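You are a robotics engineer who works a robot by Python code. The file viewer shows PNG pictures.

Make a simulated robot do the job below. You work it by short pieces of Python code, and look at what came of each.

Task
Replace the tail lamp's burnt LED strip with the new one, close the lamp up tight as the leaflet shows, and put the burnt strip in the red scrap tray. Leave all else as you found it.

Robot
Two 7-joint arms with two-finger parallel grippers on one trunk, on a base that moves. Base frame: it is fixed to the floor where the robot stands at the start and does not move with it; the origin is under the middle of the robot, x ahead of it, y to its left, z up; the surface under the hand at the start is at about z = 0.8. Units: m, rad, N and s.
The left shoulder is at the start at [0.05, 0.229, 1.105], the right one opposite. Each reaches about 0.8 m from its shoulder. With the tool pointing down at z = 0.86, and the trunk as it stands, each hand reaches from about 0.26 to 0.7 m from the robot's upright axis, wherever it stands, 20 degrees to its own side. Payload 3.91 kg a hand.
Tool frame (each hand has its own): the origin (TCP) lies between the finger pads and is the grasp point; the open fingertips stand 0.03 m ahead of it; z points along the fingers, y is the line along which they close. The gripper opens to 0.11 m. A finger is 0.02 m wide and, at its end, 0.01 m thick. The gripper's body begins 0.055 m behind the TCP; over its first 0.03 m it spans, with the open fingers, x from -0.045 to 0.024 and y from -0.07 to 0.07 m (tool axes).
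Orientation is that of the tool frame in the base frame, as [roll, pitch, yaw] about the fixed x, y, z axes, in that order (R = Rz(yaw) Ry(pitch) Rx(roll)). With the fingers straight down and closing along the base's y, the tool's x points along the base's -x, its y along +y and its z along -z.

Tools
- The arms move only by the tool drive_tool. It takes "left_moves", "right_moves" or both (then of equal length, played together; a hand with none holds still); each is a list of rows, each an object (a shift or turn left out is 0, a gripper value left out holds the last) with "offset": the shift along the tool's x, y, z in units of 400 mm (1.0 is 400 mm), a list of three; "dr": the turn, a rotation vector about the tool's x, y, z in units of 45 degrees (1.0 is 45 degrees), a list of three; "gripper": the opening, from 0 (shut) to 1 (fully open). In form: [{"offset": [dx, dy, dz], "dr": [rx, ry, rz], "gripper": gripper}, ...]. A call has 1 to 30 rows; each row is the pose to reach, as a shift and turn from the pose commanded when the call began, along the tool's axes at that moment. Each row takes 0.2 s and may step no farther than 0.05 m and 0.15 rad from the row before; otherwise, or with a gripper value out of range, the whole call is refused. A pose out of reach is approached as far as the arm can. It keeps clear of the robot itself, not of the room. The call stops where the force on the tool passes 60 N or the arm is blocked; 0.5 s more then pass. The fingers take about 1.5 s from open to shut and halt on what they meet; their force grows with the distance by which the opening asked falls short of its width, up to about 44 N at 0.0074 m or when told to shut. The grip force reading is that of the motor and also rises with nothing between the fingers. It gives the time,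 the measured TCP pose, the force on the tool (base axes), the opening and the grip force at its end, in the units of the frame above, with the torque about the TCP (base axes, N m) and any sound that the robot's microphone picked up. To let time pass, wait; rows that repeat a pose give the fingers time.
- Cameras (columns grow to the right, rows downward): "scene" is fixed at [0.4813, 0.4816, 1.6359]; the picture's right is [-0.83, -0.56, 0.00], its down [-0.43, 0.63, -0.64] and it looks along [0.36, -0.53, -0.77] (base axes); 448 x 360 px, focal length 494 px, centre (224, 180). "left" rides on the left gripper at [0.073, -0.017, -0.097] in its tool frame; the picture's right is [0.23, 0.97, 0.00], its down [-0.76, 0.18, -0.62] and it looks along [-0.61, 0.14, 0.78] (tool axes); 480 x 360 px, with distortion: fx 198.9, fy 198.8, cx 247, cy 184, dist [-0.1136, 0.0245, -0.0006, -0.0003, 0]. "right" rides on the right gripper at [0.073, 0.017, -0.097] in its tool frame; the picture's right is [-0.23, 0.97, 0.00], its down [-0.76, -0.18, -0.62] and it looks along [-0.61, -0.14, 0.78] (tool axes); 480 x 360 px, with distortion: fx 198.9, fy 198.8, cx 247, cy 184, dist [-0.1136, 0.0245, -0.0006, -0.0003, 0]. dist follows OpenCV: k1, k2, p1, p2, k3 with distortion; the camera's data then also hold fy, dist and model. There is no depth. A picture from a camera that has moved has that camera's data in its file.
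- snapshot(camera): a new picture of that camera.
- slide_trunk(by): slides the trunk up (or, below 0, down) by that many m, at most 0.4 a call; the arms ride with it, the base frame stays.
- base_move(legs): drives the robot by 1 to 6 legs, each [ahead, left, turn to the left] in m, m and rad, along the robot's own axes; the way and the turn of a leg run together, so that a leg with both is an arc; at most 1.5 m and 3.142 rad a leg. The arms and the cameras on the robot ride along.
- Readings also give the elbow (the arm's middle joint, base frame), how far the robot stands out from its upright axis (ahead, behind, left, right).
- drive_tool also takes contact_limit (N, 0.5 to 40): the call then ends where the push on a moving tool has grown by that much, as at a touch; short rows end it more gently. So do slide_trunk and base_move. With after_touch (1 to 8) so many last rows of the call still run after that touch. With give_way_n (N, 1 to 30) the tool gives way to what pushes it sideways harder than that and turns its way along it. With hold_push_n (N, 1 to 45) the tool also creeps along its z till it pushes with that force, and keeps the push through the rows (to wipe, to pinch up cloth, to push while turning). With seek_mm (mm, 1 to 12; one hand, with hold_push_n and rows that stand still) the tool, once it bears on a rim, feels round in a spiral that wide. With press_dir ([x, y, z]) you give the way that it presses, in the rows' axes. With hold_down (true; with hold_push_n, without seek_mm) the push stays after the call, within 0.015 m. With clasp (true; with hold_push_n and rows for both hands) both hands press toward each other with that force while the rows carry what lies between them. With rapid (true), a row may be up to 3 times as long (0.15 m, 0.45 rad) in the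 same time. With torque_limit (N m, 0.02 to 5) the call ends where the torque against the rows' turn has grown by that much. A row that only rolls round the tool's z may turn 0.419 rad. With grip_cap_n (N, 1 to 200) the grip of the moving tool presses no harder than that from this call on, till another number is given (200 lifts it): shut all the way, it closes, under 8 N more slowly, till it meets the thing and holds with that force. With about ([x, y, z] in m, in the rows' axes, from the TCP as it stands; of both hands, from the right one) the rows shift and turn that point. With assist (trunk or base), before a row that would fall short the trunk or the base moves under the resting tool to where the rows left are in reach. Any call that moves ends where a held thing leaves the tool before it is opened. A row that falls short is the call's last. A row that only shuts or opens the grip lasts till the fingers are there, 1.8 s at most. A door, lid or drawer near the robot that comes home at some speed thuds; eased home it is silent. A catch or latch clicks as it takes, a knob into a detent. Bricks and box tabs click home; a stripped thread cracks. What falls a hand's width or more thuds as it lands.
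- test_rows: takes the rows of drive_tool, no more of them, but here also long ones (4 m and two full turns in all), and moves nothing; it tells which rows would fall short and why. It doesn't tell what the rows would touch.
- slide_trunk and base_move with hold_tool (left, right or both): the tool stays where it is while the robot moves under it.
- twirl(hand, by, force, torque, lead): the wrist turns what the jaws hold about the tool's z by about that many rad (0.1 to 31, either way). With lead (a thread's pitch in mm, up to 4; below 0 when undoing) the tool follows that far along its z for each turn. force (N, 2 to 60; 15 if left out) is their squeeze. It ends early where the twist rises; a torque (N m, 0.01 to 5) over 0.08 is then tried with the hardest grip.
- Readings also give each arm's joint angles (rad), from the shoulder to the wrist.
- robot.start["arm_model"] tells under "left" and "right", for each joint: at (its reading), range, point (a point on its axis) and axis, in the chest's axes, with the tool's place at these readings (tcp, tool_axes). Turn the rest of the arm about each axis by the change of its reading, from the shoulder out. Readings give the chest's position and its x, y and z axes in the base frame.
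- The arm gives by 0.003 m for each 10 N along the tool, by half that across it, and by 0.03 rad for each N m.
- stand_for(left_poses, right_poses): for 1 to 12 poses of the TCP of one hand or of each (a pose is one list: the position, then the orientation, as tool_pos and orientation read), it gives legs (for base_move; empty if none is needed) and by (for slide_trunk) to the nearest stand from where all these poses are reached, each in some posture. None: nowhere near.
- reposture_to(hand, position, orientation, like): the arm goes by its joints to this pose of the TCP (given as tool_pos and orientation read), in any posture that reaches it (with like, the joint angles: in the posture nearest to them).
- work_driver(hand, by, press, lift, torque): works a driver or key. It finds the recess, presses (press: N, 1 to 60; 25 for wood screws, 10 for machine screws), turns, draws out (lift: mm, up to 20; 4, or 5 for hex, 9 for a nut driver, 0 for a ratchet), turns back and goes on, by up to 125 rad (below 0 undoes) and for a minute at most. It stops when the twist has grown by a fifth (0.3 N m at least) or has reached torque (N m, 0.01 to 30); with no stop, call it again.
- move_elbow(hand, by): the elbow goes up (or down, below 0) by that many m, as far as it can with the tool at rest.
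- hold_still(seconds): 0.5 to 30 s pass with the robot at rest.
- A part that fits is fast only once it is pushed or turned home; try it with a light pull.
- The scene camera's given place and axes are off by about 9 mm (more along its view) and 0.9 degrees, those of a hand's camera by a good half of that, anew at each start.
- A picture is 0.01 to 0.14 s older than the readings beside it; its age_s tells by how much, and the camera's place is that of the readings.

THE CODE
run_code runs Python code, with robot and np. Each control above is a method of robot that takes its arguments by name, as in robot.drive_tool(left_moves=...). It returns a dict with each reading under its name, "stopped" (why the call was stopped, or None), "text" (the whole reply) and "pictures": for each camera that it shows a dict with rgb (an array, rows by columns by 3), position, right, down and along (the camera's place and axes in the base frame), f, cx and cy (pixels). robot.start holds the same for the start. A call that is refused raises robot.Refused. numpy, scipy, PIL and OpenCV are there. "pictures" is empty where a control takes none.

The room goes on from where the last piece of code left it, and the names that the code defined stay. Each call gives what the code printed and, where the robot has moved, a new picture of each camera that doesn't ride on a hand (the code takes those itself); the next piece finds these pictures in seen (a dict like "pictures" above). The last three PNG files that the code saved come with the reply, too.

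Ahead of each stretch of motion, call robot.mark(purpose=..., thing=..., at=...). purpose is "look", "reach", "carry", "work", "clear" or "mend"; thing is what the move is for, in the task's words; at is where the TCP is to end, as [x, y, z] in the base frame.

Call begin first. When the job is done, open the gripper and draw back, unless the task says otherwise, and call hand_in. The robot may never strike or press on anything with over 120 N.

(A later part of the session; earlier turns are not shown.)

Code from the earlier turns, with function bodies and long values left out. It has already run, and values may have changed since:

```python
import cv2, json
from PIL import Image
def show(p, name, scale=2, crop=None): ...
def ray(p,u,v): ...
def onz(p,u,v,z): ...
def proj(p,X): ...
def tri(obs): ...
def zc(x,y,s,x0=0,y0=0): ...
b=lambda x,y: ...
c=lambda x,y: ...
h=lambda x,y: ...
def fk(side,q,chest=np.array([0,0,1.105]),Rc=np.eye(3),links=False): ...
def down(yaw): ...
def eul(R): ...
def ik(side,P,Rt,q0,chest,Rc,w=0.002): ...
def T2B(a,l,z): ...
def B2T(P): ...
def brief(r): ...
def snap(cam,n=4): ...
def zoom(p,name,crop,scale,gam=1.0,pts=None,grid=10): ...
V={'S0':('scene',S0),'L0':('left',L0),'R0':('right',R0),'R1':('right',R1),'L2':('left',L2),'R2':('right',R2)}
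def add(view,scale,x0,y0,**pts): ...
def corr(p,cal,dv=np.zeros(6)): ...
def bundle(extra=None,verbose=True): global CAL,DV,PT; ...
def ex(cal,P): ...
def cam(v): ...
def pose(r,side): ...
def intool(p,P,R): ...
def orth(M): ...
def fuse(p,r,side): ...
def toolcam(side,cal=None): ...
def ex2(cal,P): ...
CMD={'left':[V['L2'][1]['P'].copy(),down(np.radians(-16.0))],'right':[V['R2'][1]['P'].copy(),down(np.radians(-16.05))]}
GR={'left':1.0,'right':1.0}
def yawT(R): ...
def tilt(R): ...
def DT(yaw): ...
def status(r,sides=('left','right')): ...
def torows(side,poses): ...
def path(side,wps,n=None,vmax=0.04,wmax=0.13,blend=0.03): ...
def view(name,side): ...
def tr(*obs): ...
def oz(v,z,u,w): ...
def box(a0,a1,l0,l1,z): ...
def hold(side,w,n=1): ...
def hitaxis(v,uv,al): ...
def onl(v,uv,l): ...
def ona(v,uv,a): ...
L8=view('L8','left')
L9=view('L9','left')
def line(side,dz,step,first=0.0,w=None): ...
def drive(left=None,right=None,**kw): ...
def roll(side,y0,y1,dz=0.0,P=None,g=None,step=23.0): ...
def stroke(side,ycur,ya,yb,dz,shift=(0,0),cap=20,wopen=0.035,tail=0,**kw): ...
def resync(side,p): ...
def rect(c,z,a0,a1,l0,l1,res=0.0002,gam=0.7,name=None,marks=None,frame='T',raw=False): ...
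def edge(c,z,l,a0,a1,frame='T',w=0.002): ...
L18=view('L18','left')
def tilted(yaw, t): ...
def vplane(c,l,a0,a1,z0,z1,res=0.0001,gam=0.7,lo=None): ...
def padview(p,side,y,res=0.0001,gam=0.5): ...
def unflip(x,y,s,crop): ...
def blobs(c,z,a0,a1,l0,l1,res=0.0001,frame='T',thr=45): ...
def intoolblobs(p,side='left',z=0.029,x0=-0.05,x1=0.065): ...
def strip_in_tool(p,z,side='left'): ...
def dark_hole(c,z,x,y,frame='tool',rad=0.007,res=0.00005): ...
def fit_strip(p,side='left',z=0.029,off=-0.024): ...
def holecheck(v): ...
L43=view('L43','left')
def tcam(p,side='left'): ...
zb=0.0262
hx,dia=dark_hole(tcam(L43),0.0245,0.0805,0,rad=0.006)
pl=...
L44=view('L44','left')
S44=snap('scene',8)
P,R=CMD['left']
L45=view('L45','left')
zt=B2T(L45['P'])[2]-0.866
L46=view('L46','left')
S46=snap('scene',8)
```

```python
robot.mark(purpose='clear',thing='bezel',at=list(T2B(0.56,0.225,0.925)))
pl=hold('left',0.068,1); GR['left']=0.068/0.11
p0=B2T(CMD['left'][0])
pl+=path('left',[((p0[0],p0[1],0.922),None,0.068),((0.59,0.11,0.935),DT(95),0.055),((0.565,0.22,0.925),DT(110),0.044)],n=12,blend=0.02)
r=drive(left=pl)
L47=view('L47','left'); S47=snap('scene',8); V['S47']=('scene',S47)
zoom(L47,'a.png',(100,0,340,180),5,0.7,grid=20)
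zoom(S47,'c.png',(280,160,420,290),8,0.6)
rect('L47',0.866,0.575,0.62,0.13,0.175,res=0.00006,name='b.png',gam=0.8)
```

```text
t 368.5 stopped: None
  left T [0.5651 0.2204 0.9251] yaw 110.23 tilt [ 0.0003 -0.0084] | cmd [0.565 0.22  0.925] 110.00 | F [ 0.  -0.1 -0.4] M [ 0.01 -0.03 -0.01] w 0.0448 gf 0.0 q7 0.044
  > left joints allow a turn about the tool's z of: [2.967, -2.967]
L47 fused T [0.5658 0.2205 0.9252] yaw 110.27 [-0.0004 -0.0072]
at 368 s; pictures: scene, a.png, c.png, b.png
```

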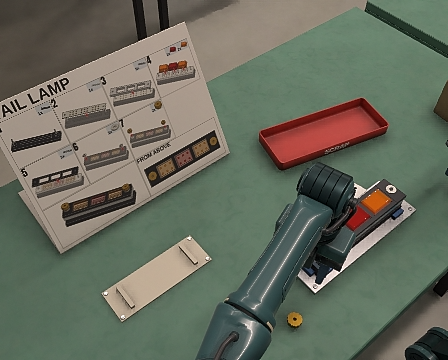

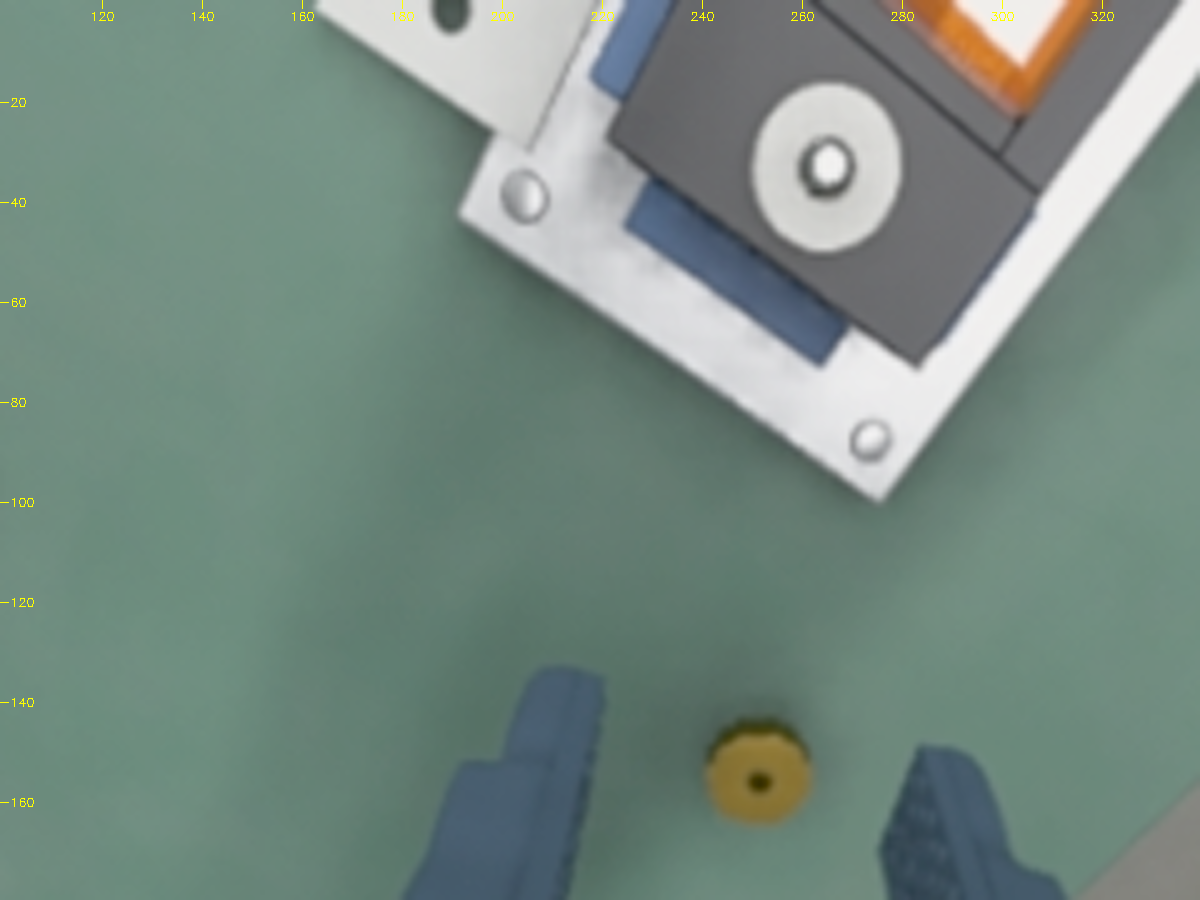

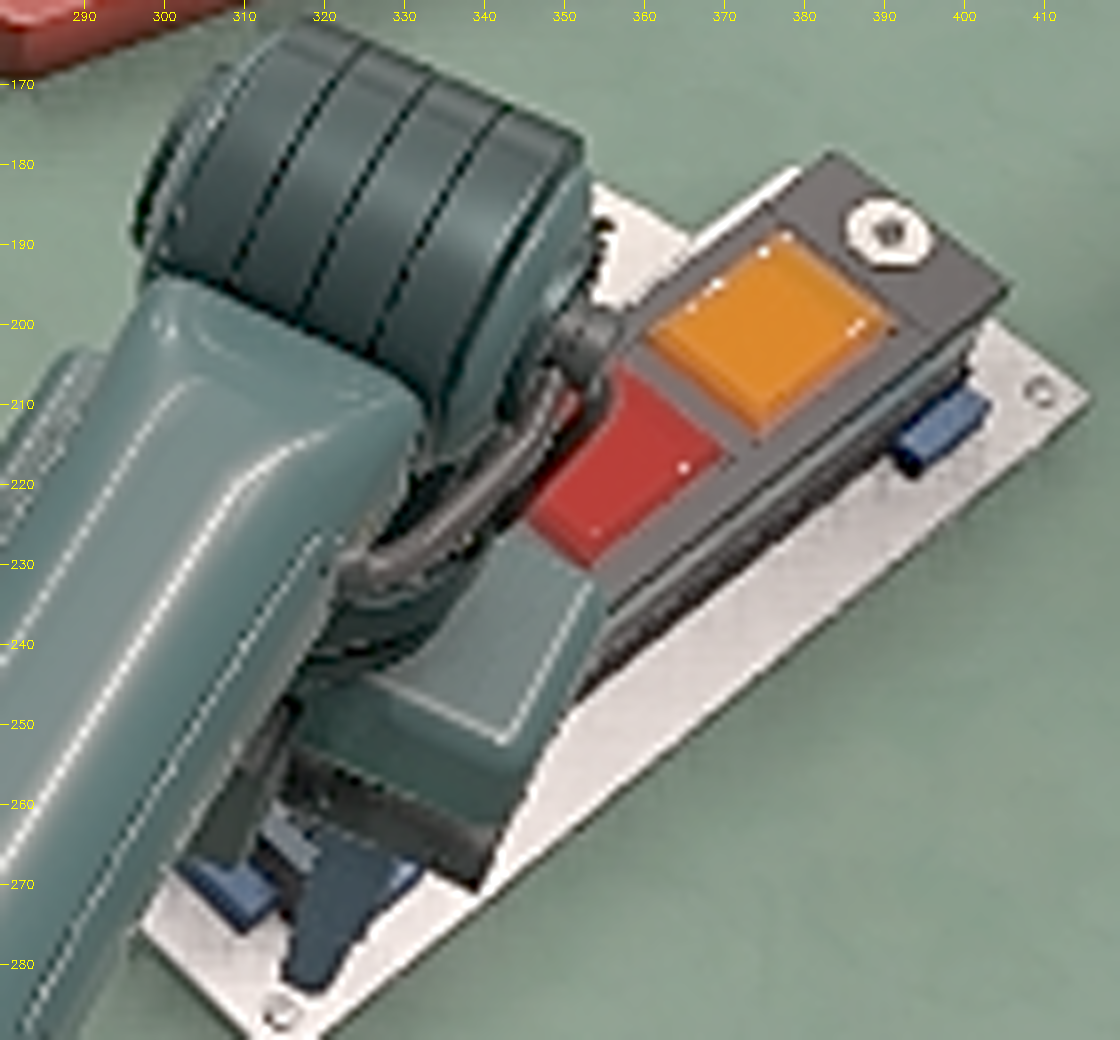

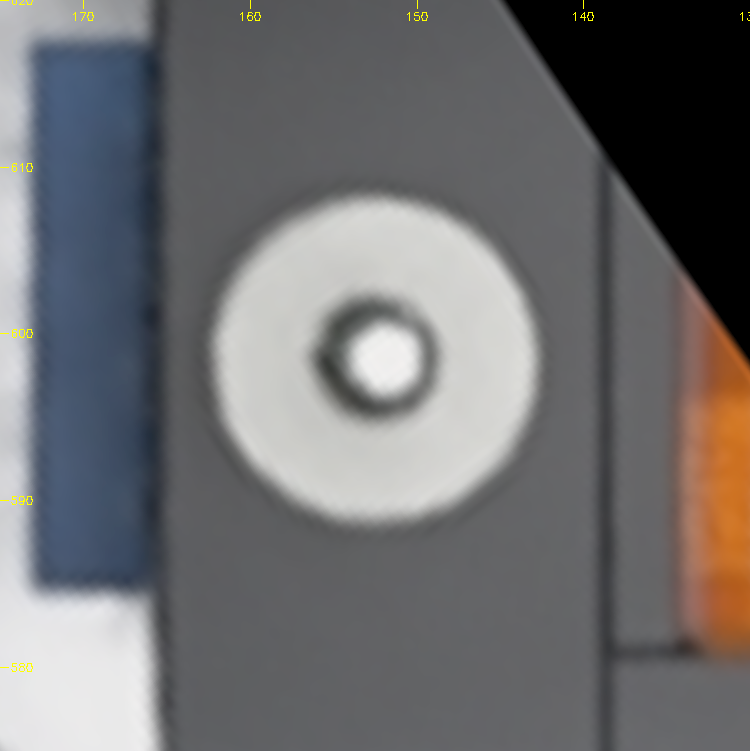

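```python
nl=oz('L47',0.8143,*zc(760,782,5,100,0)); nr=oz('R43',0.8138,*zc(479,529,8,190,80)); print(nl,nr)
robot.mark(purpose='reach',thing='thumb nuts',at=list(T2B(nl[0],nl[1],0.8365)))
pl=path('left',[((nl[0]+0.004,nl[1]-0.005,0.885),DT(145),0.044),((nl[0],nl[1],0.862),DT(165),0.042),((nl[0],nl[1],0.8365),DT(170),0.04)],n=11,blend=0.012)
pr=path('right',[((nr[0]+0.0003,nr[1],0.8348),DT(-70),0.04)],n=6)
r=drive(left=pl,right=pr)
L48=view('L48','left'); R48=view('R48','right')
Image.fromarray(np.hstack([rect(tcam(L48),0.0225,-0.022,0.022,-0.026,0.026,res=0.00008,frame='tool',marks=[(0,0)]),rect(tcam(R48,'right'),0.0225,-0.022,0.022,-0.026,0.026,res=0.00008,frame='tool',marks=[(0,0)])])).save('a.png')
```

```text
[0.5352 0.2592 0.8143] [ 0.5298 -0.2159  0.8138]
t 371.3 stopped: None
  left T [0.5359 0.2605 0.8358] yaw 170.33 tilt [-0.0021 -0.0063] | cmd [0.5352 0.2592 0.8365] 170.00 | F [ 0.1  0.2 -0.6] M [ 0.04  0.02 -0.01] w 0.0399 gf 0.0 q7 1.012
  right T [ 0.5284 -0.2158  0.8342] yaw -70.15 tilt [ 0.0018 -0.0068] | cmd [ 0.5301 -0.2159  0.8348] -70.00 | F [0.8 0.1 0.8] M [-0.02  0.03  0.01] w 0.0404 gf 0.0 q7 -0.873
  > left joints allow a turn about the tool's z of: [4.014, -2.094]
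  > right joints allow a turn about the tool's z of: [3.84, -2.094]
L48 fused T [0.5363 0.2604 0.836 ] yaw 170.34 [-0.0029 -0.0054]
R48 fused T [ 0.529  -0.2152  0.8348] yaw -70.14 [ 0.0011 -0.0069]
at 371 s; pictures: scene, a.png
```

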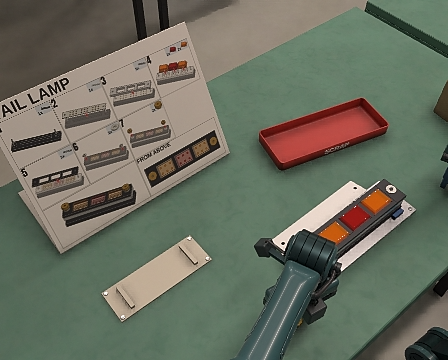

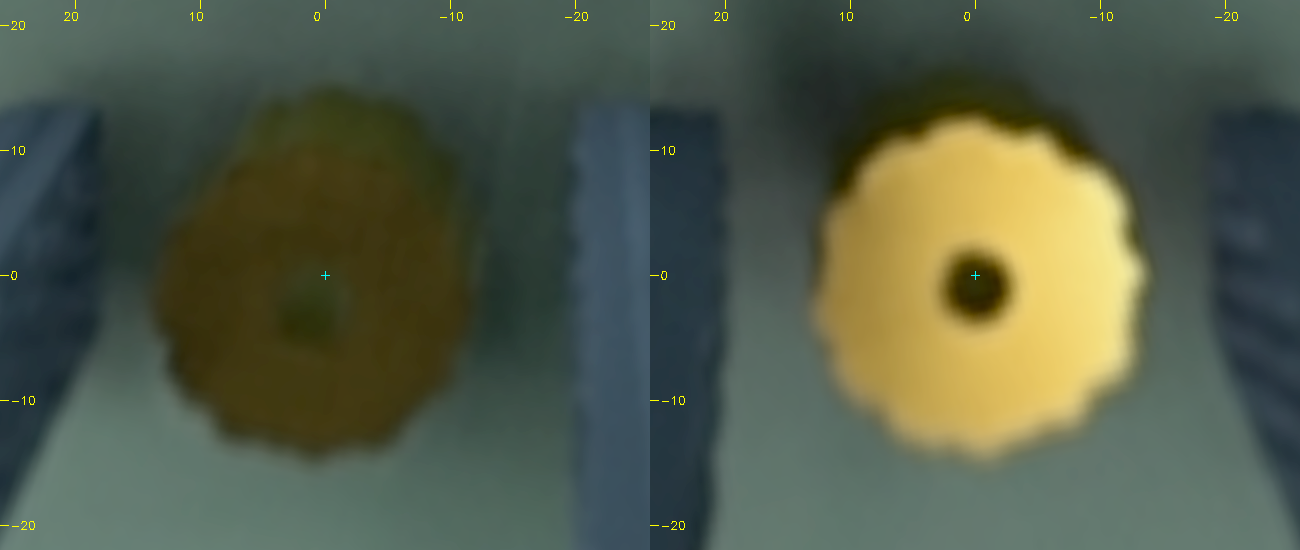

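```python
P,R=CMD['left']; Pn=P+R@np.array([-0.0013,0.001,0])
r=drive(left=[(Pn,R,0.0)]*2,right=hold('right',0.0,2),grip_cap_n=20)
L49=view('L49','left'); R49=view('R49','right')
robot.mark(purpose='carry',thing='thumb nuts',at=list(T2B(0.5985,0.152,0.905)))
pl=path('left',[((0.537,0.255,0.885),DT(190),None),((0.565,0.205,0.918),DT(222),None),((0.5985,0.152,0.918),DT(250),None),((0.5985,0.152,0.908),DT(252),None)],n=18,blend=0.012)
pr=path('right',[((0.532,-0.21,0.885),DT(-45),None),((0.575,-0.14,0.925),DT(10),None)],n=18,blend=0.015)
r=drive(left=pl,right=pr)
L50=view('L50','left'); R50=view('R50','right')
Image.fromarray(np.hstack([rect(tcam(L50),0.0217,-0.022,0.022,-0.026,0.026,res=0.00008,frame='tool',marks=[(0,0)]),rect(tcam(R50,'right'),0.021,-0.022,0.022,-0.026,0.026,res=0.00008,frame='tool',marks=[(0,0)])])).save('a.png')
zoom(L50,'b.png',(180,70,320,190),9,0.7)
zoom(R50,'c.png',(240,0,480,180),5,0.7,grid=20)
```

```text
t 372.2 stopped: None
  left T [0.5342 0.2608 0.8346] yaw 170.33 tilt [-0.0021 -0.0063] | cmd [0.5337 0.2584 0.8365] 170.00 | F [-0.   0.1  0.4] M [ 0.03 -0.03 -0.04] w 0.0251 gf 0.1 q7 1.019
  right T [ 0.5285 -0.2158  0.8342] yaw -70.21 tilt [-0.0004 -0.0065] | cmd [ 0.5301 -0.2159  0.8348] -70.00 | F [-0.2  1.1 -0.5] M [-0.   -0.02 -0.02] w 0.0252 gf 2.2 q7 -0.873
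  > left joints allow a turn about the tool's z of: [4.014, -1.92]
  > right joints allow a turn about the tool's z of: [3.84, -2.094]
L49 fused T [0.5348 0.2599 0.8354] yaw 170.25 [-0.0017 -0.0047]
R49 fused T [ 0.5289 -0.2152  0.8348] yaw -70.18 [ 0.0001 -0.0067]
t 376.2 stopped: None
  left T [0.5996 0.1508 0.9079] yaw -108.02 tilt [-0.0007 -0.0071] | cmd [0.5985 0.152  0.908 ] -108.00 | F [-0.4 -0.2 -0.9] M [0.02 0.01 0.  ] w 0.0233 gf 21.2 q7 2.555
  right T [ 0.5755 -0.1386  0.9259] yaw 9.84 tilt [-0.0018 -0.007 ] | cmd [ 0.575 -0.14   0.925] 10.00 | F [-0.5 -0.1 -0.3] M [0.01 0.01 0.01] w 0.0242 gf 21.8 q7 -2.114
  > left joints allow a turn about the tool's z of: [5.585, -0.524]
  > right joints allow a turn about the tool's z of: [5.061, -0.873]
L50 fused T [0.5995 0.1512 0.9087] yaw -108.02 [-0.0012 -0.0063]
R50 fused T [ 0.5748 -0.1389  0.926 ] yaw 9.81 [-0.0019 -0.0073]
at 376 s; pictures: scene, a.png, b.png, c.png
```

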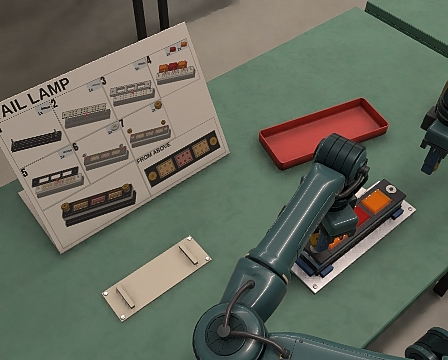

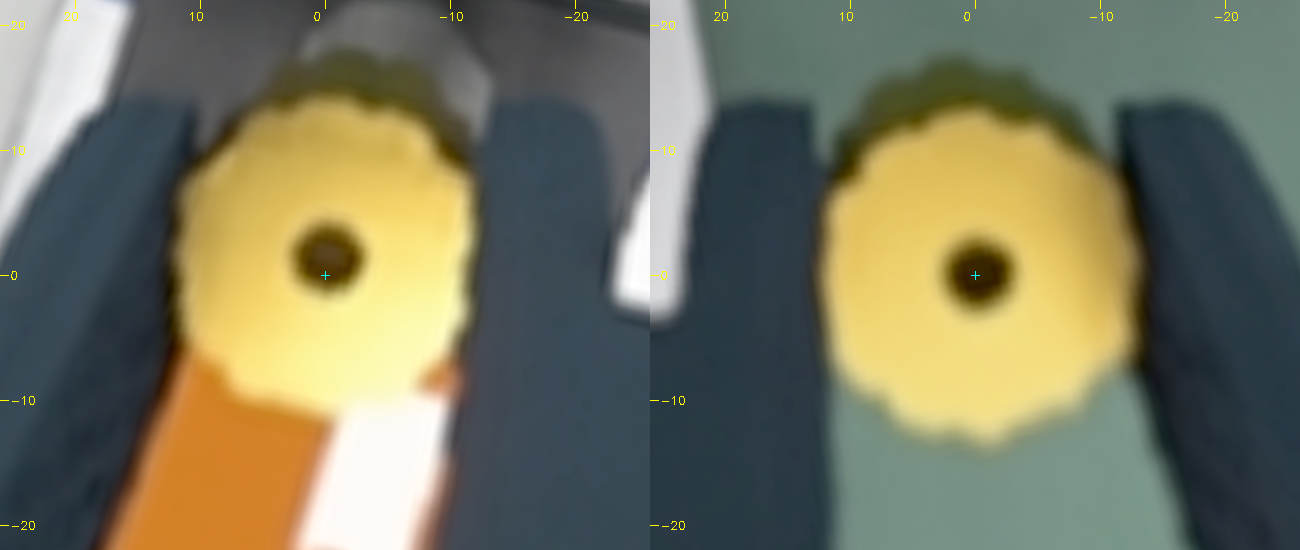

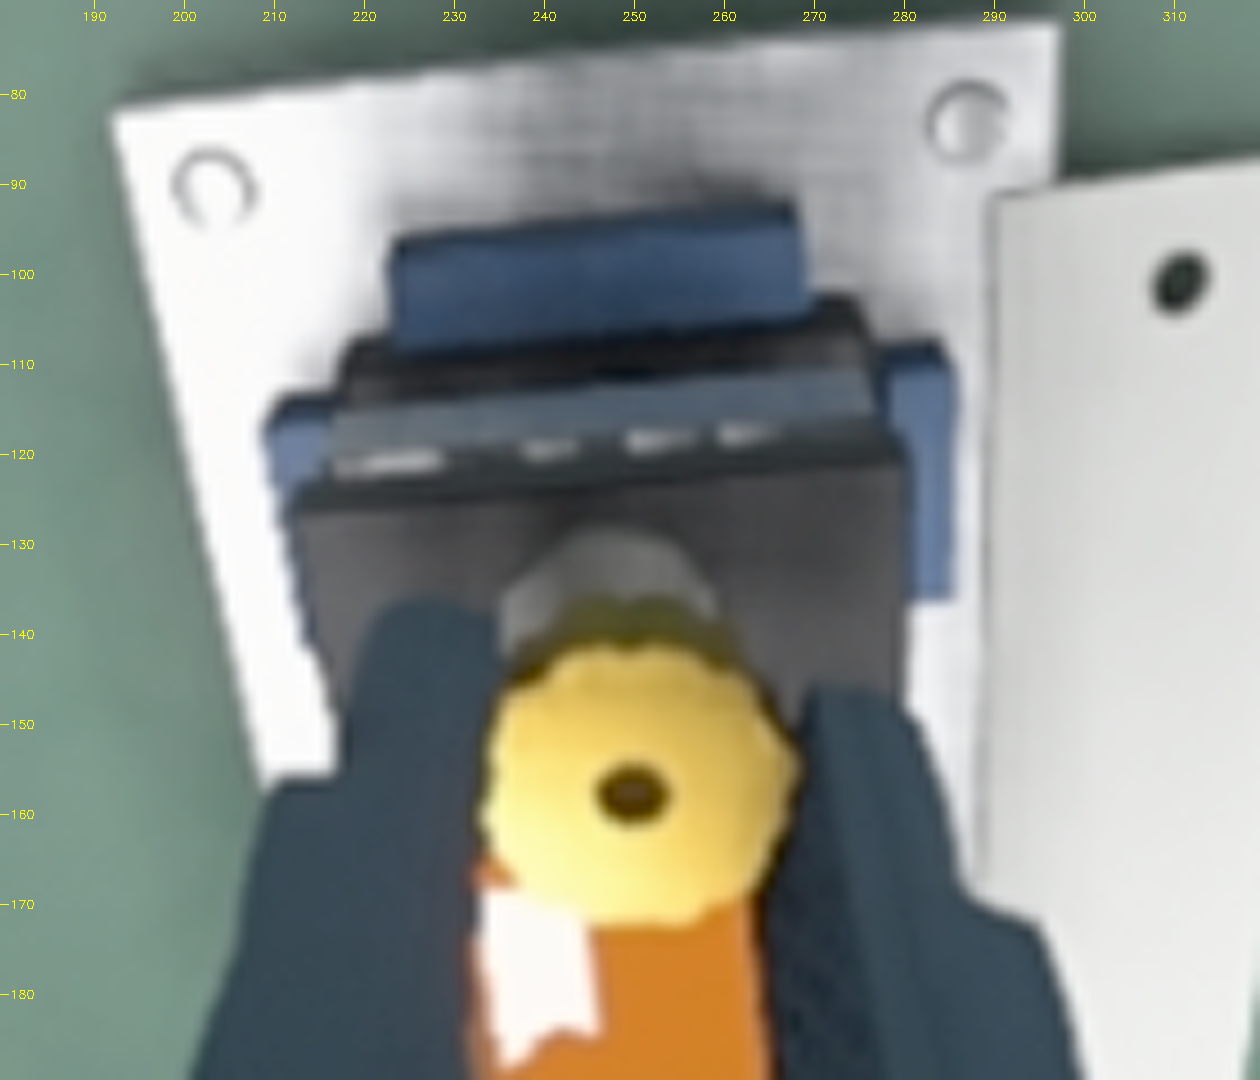

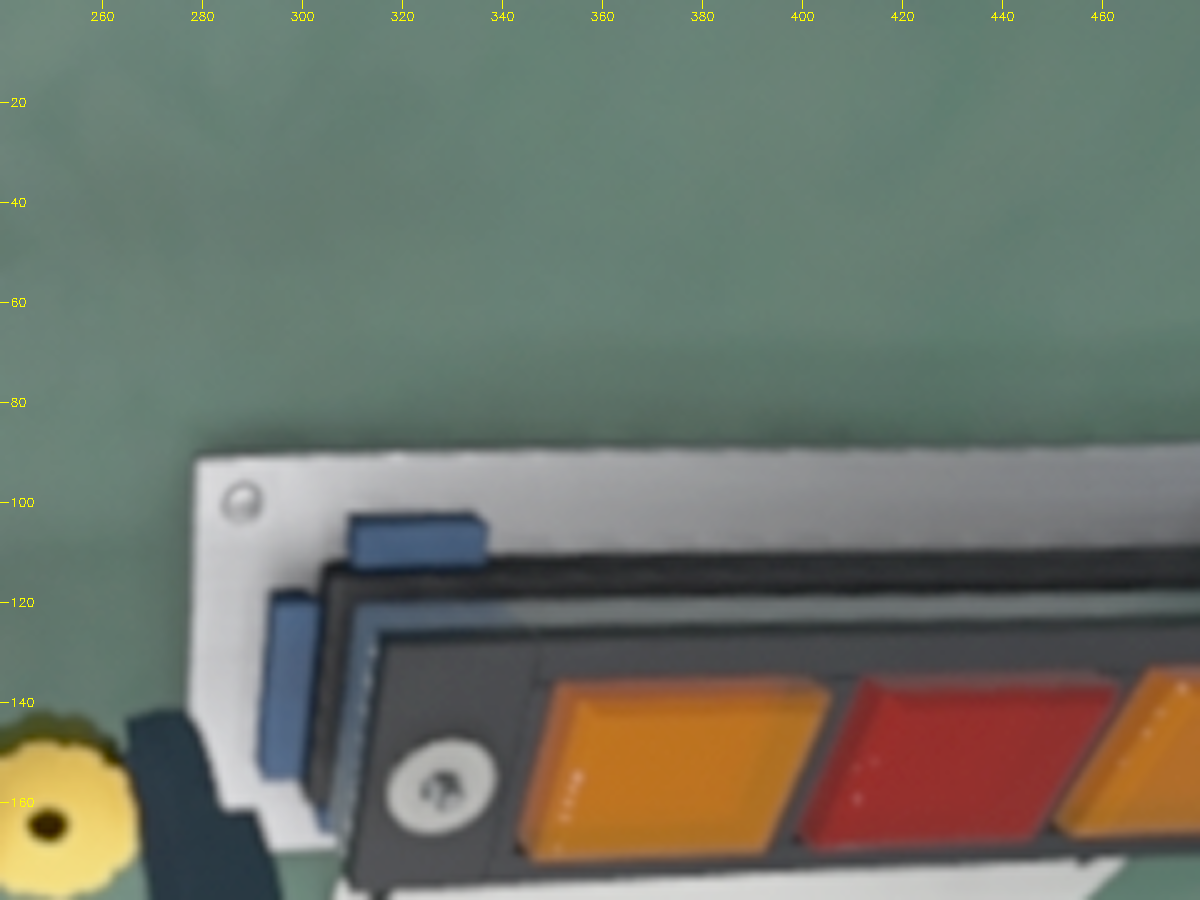

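```python
ims=[rect(tcam(p),0.0217,-0.02,0.022,-0.016,0.016,res=0.00008,frame='tool',marks=[(0,0)],gam=0.5) for p in (L48,L49,L50,L9)]
Image.fromarray(np.hstack(ims)).save('a.png')
a=rect('L50',0.8532,0.56,0.64,0.135,0.185,res=0.0001,gam=0.6,marks=[(0.5985,0.152)]); b_=rect('L47',0.8532,0.56,0.64,0.135,0.185,res=0.0001,gam=0.6,marks=[(0.5985,0.152)])
Image.fromarray(np.hstack([a,b_])).save('b.png')
print(oz('L50',0.8045,*zc(110,110,9,180,70)),oz('L50',0.8045,*zc(1063,22,9,180,70)),oz('L47',0.8045,*zc(880,503,5,100,0)),oz('L47',0.8045,*zc(457,215,5,100,0)))
```

```text
[0.5487 0.1909 0.8045] [0.648  0.191  0.8045] [0.5491 0.1924 0.8045] [0.6483 0.1927 0.8045]
at 376 s; pictures: a.png, b.png
```

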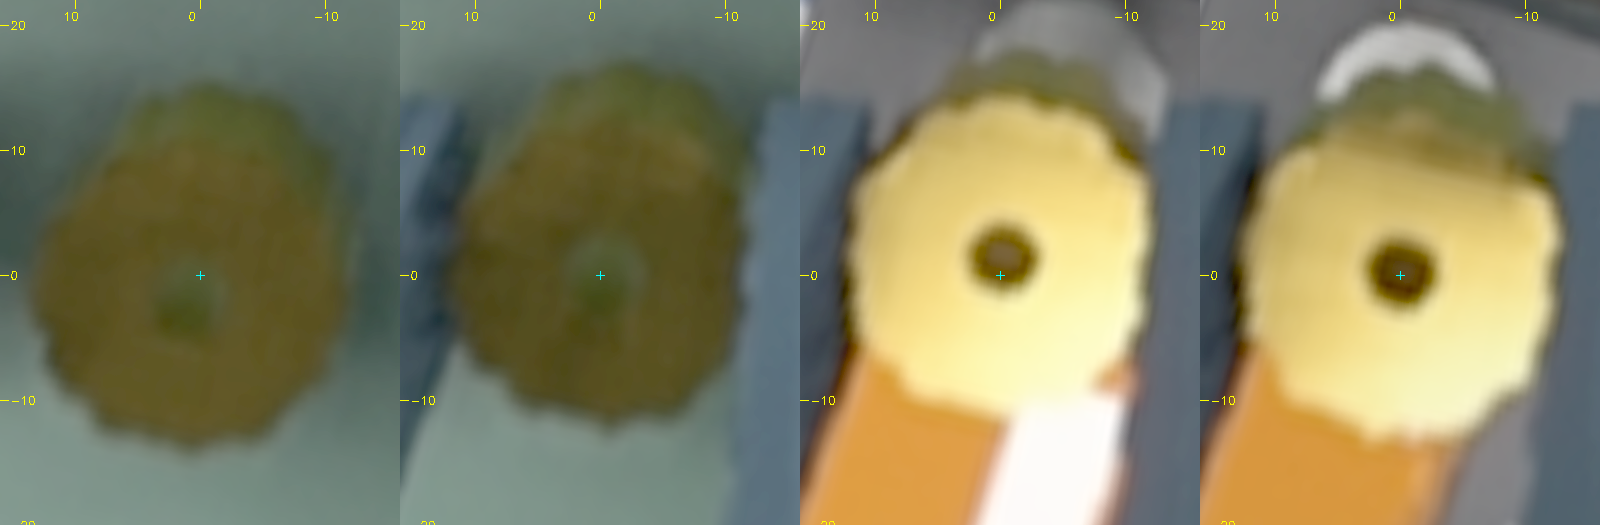

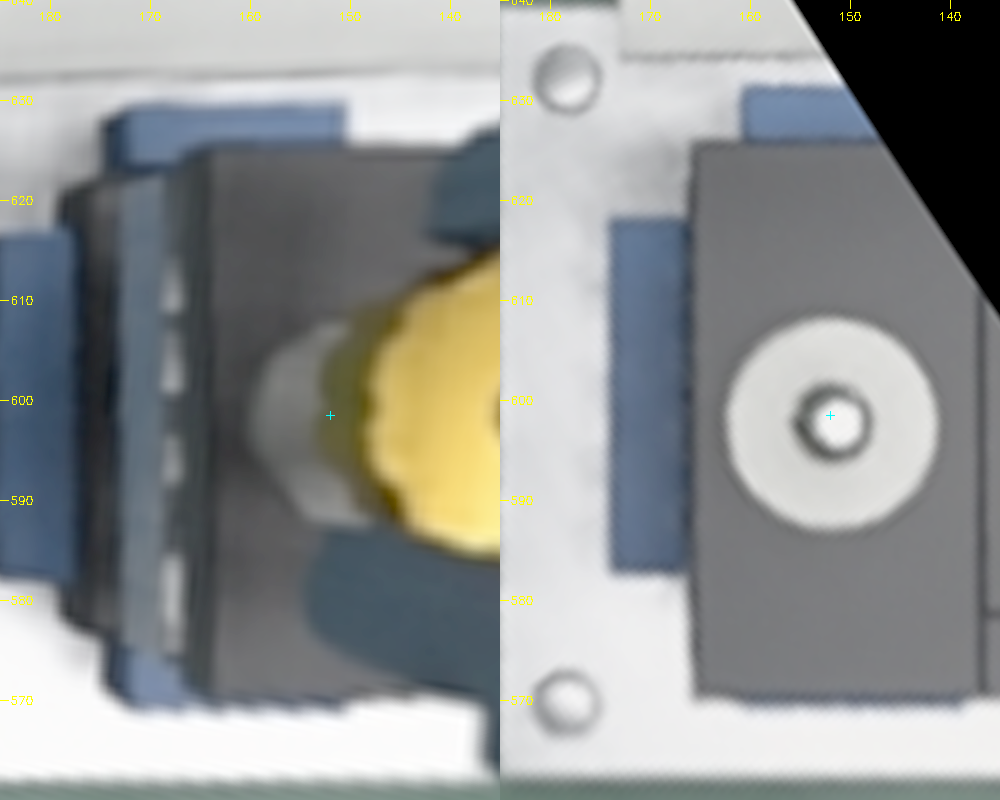

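```python
robot.mark(purpose='carry',thing='left thumb nut',at=list(T2B(0.598,0.150,0.8985)))
P,R=CMD['left']; sh=T2B(-0.0014,-0.0014,0)
rows=[(P+sh*0.7+np.array([0,0,-0.001]),R,None),(P+sh+np.array([0,0,-0.003]),R,None)]+[(P+sh+np.array([0,0,d]),R,None) for d in np.arange(-0.004,-0.0145,-0.0008)]
r=drive(left=rows,contact_limit=3.0)
L51=view('L51','left')
a=rect('L51',0.8532,0.56,0.64,0.135,0.185,res=0.0001,gam=0.6,marks=[(0.5985,0.152)])
Image.fromarray(a).save('b.png'); zoom(L51,'a.png',(180,70,320,190),9,0.7)
print(oz('L51',0.8045,*zc(110,110,9,180,70)))
```

```text
t 378.0 stopped: stopped in row 6 (left hand): the force on the tool changed by as much as was asked; the commanded pose now lies on the row's line, as far along as the tool got
  left T [0.5987 0.1511 0.903 ] yaw -108.14 tilt [-0.0007 -0.0071] | cmd [0.5987 0.1511 0.903 ] -108.00 | F [ 0.1 -0.6 -1.1] M [-0.01 -0.    0.  ] w 0.0233 gf 21.2 q7 2.555
  > left joints allow a turn about the tool's z of: [5.585, -0.524]
  > stopped in row 6 (left hand): the force on the tool changed by as much as was asked; the commanded pose now lies on the row's line, as far along as the tool got
L51 fused T [0.5985 0.1512 0.9034] yaw -108.10 [-0.0007 -0.0068]
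[0.5493 0.1918 0.8045]
at 378 s; pictures: scene, b.png, a.png
```

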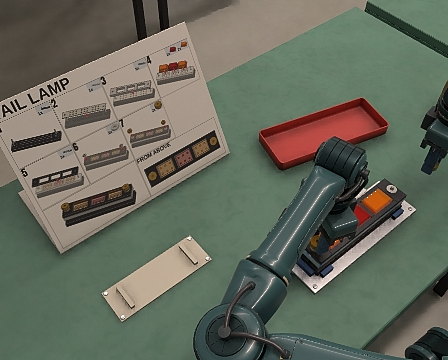

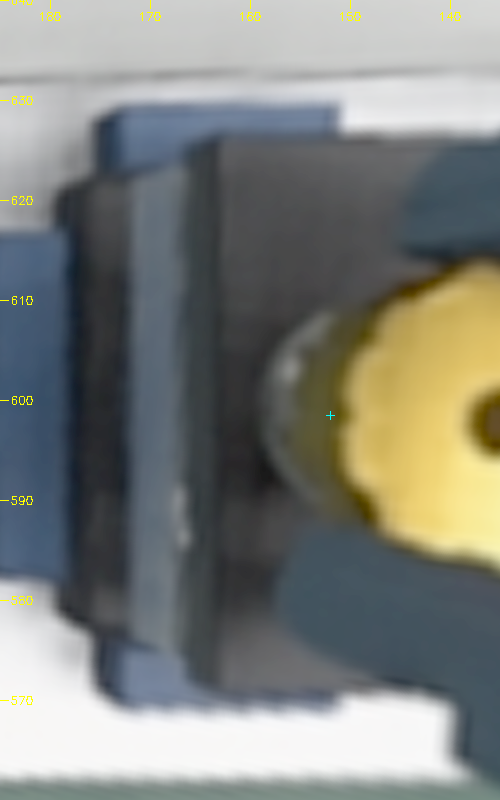

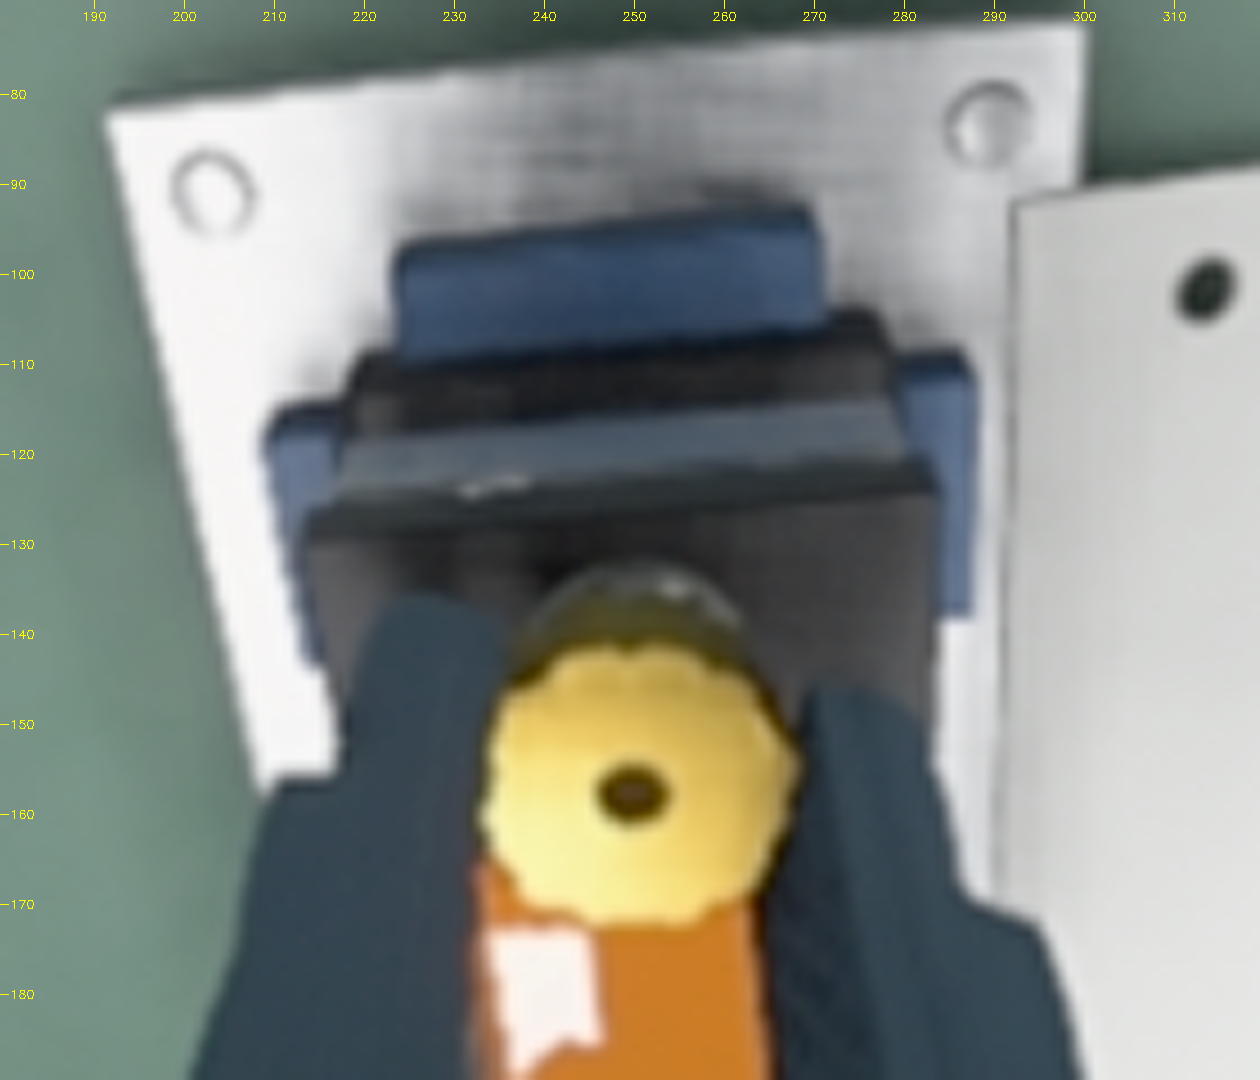

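```python
rows_=[]
for z in (0.8215,0.833):
    rows_.append(np.hstack([rect(v,z,0.555,0.645,0.15,0.19,res=0.00012,gam=0.5,marks=[(0.5985,0.1657)]) for v in ('L6','L8','L50','L51')]))
Image.fromarray(np.vstack(rows_)).save('a.png')
for v in ('L6','L8','L50','L51'):
    p=V[v][1]; print(v,B2T(p['P']),tilt(p['R']))
print('L8 nut',B2T(L8['P']+L8['R']@onz(toolcam('left'),*zc(640,558,8,170,90),0.0226)),'L51 nut',B2T(L51['P']+L51['R']@onz(toolcam('left'),*zc(633,795,9,180,70),0.0212)))
```

```text
L6 [0.599  0.1525 0.8959] [ 0.0049 -0.003 ]
L8 [0.5988 0.1525 0.9061] [0.008  0.0011]
L50 [0.5995 0.1512 0.9087] [-0.0012 -0.0063]
L51 [0.5985 0.1512 0.9034] [-0.0007 -0.0068]
L8 nut [0.5989 0.1522 0.8835] L51 nut [0.5988 0.1527 0.8822]
at 378 s; pictures: a.png
```

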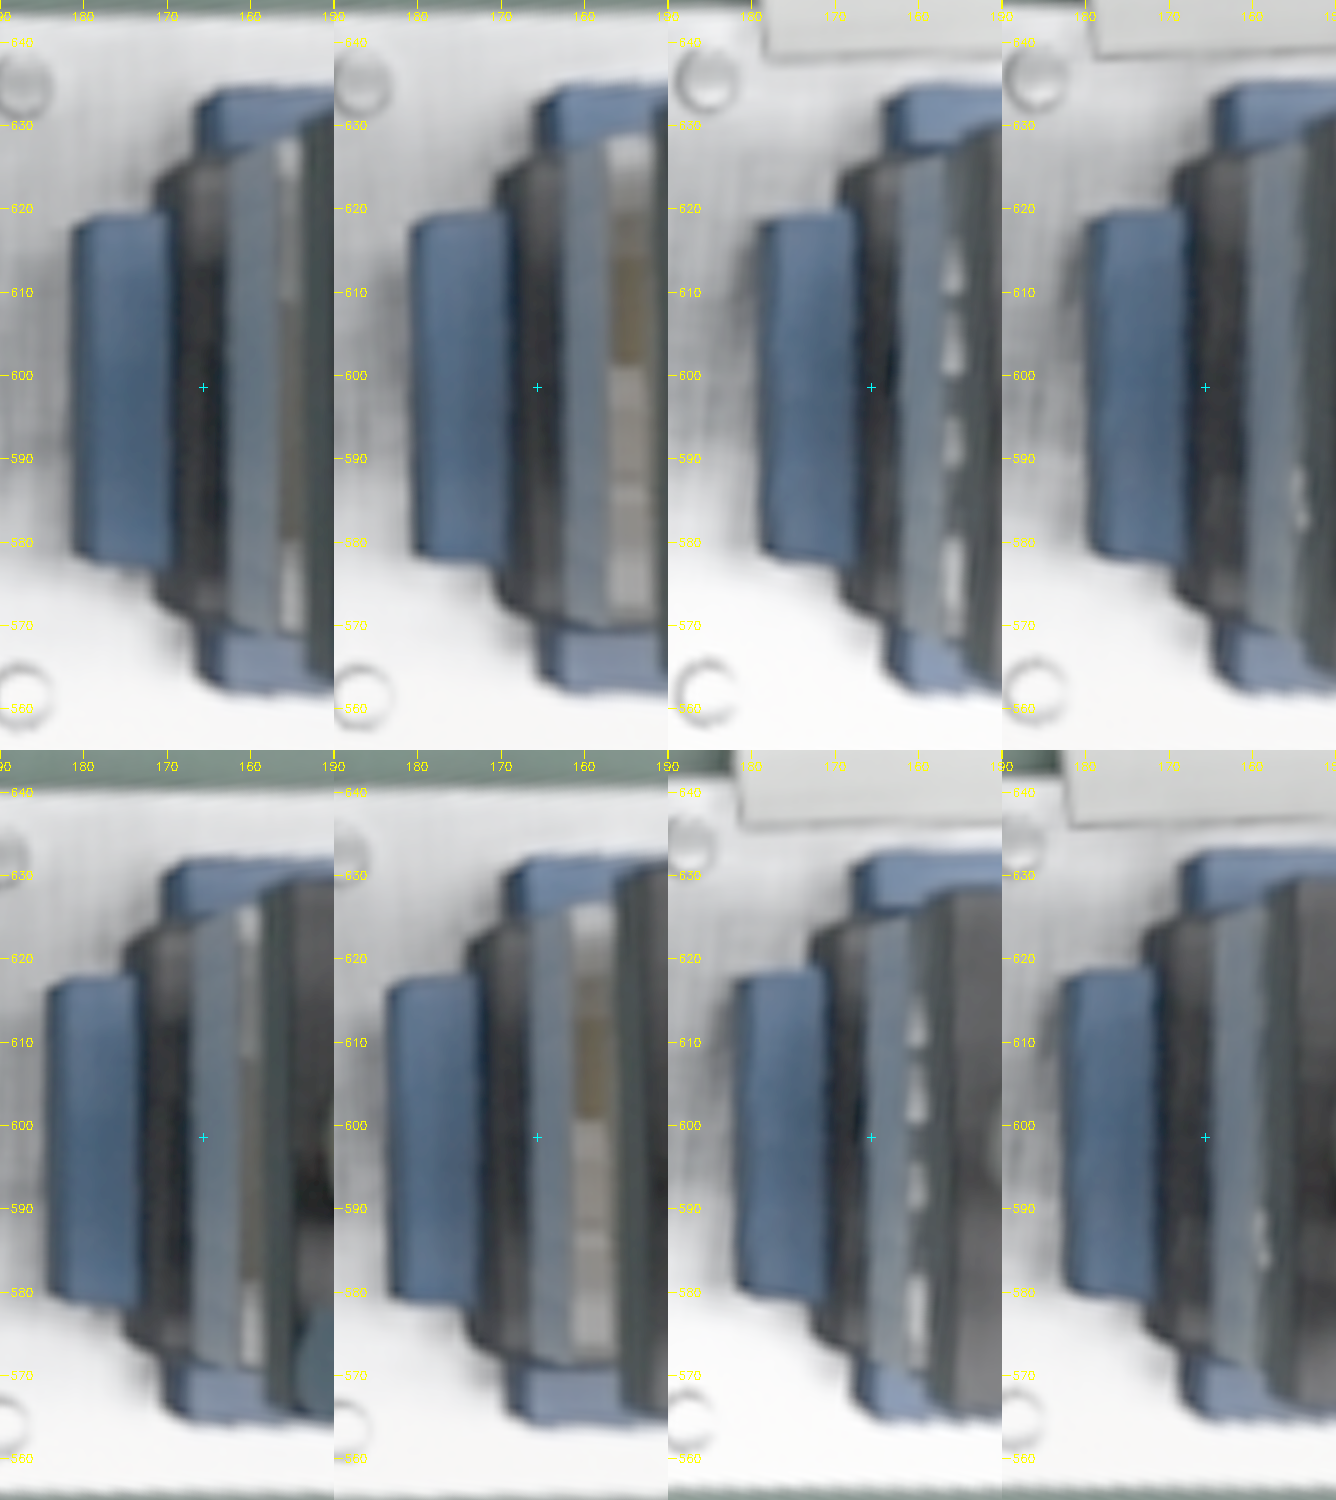

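```python
robot.mark(purpose='mend',thing='left thumb nut',at=list(T2B(0.599,0.1497,0.8985)))
P,R=CMD['left']; sh=T2B(0.0006,-0.0016,0)
rows=[(P+np.array([0,0,0.0012]),R,None),(P+sh+np.array([0,0,0.0015]),R,None),(P+sh+np.array([0,0,0.001]),R,None)]+[(P+sh+np.array([0,0,d]),R,None) for d in np.arange(0.0002,-0.009,-0.0007)]
r=drive(left=rows,contact_limit=3.5)
L52=view('L52','left')
Image.fromarray(np.hstack([rect(v,0.8215,0.555,0.645,0.15,0.19,res=0.00012,gam=0.5,marks=[(0.5985,0.1657)]) for v in ('L8','L51','L52')])).save('a.png')
print('L52 nut',B2T(L52['P']+L52['R']@onz(toolcam('left'),*zc(633,795,9,180,70),0.0212)))
zoom(L52,'b.png',(180,70,320,190),9,0.7)
```

```text
t 380.4 stopped: stopped in row 9 (left hand): the force on the tool changed by as much as was asked; the commanded pose now lies on the row's line, as far along as the tool got
  left T [0.5993 0.1516 0.9012] yaw -108.14 tilt [-0.0021 -0.0046] | cmd [0.5993 0.1516 0.9012] -108.00 | F [-0.2  1.5  0.5] M [ 0.04 -0.02 -0.01] w 0.0233 gf 21.4 q7 2.555
  > left joints allow a turn about the tool's z of: [5.585, -0.524]
  > stopped in row 9 (left hand): the force on the tool changed by as much as was asked; the commanded pose now lies on the row's line, as far along as the tool got
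L52 fused T [0.5987 0.1514 0.9015] yaw -108.14 [-0.0016 -0.004 ]
L52 nut [0.5989 0.153  0.8803]
at 380 s; pictures: scene, a.png, b.png
```

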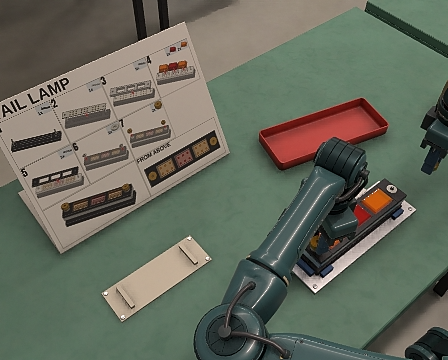

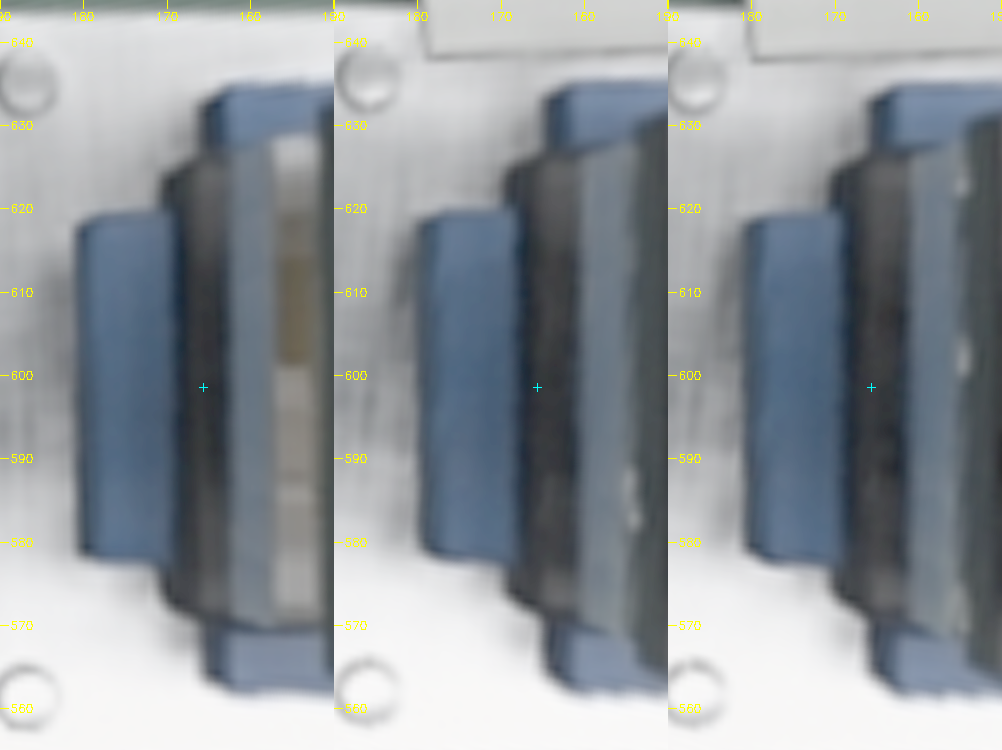

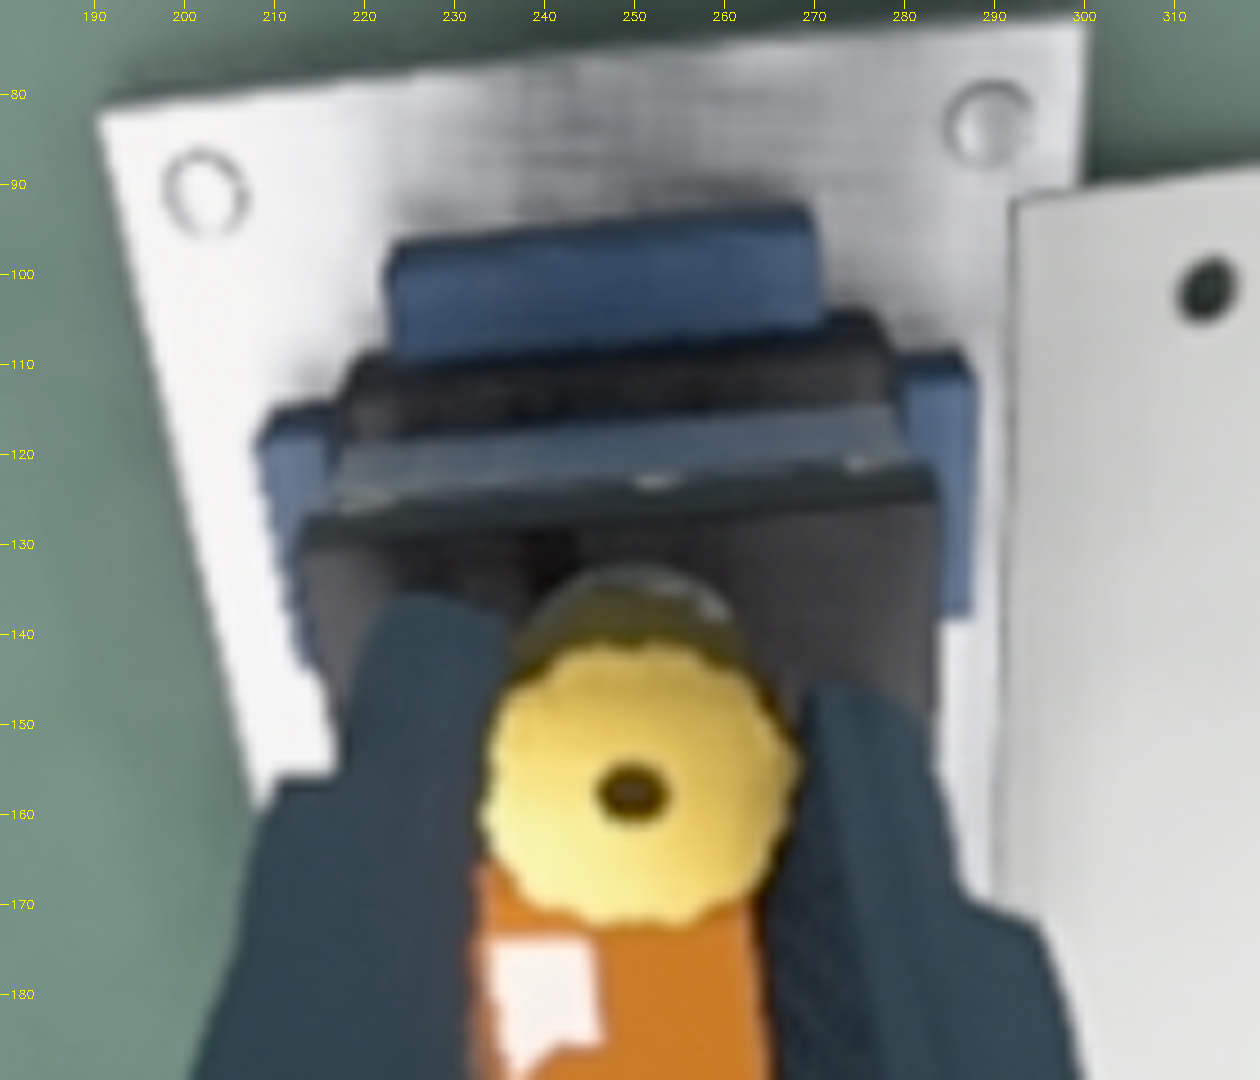

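```python
robot.mark(purpose='work',thing='left thumb nut',at=list(T2B(0.599,0.152,0.896)))
P=CMD['left'][0]+T2B(0,0.0007,0)
rows=[(P,DT(252),None)]*2+roll('left',252,-38,P=P,step=20)
r=drive(left=rows,hold_push_n=4,torque_limit=0.15)
L53=view('L53','left'); zoom(L53,'b.png',(180,70,320,190),9,0.7)
```

```text
t 384.4 stopped: None
  left T [0.5982 0.1509 0.8993] yaw -38.12 tilt [-0.0004  0.0011] | cmd [0.5971 0.1513 0.903 ] -38.00 | F [1.1 1.7 5.4] M [ 0.15 -0.07  0.04] w 0.0233 gf 21.3 q7 -2.487
  > left joints allow a turn about the tool's z of: [0.524, -5.585]
L53 fused T [0.5982 0.1509 0.9001] yaw -38.06 [-0.0013  0.0007]
at 384 s; pictures: scene, b.png
```

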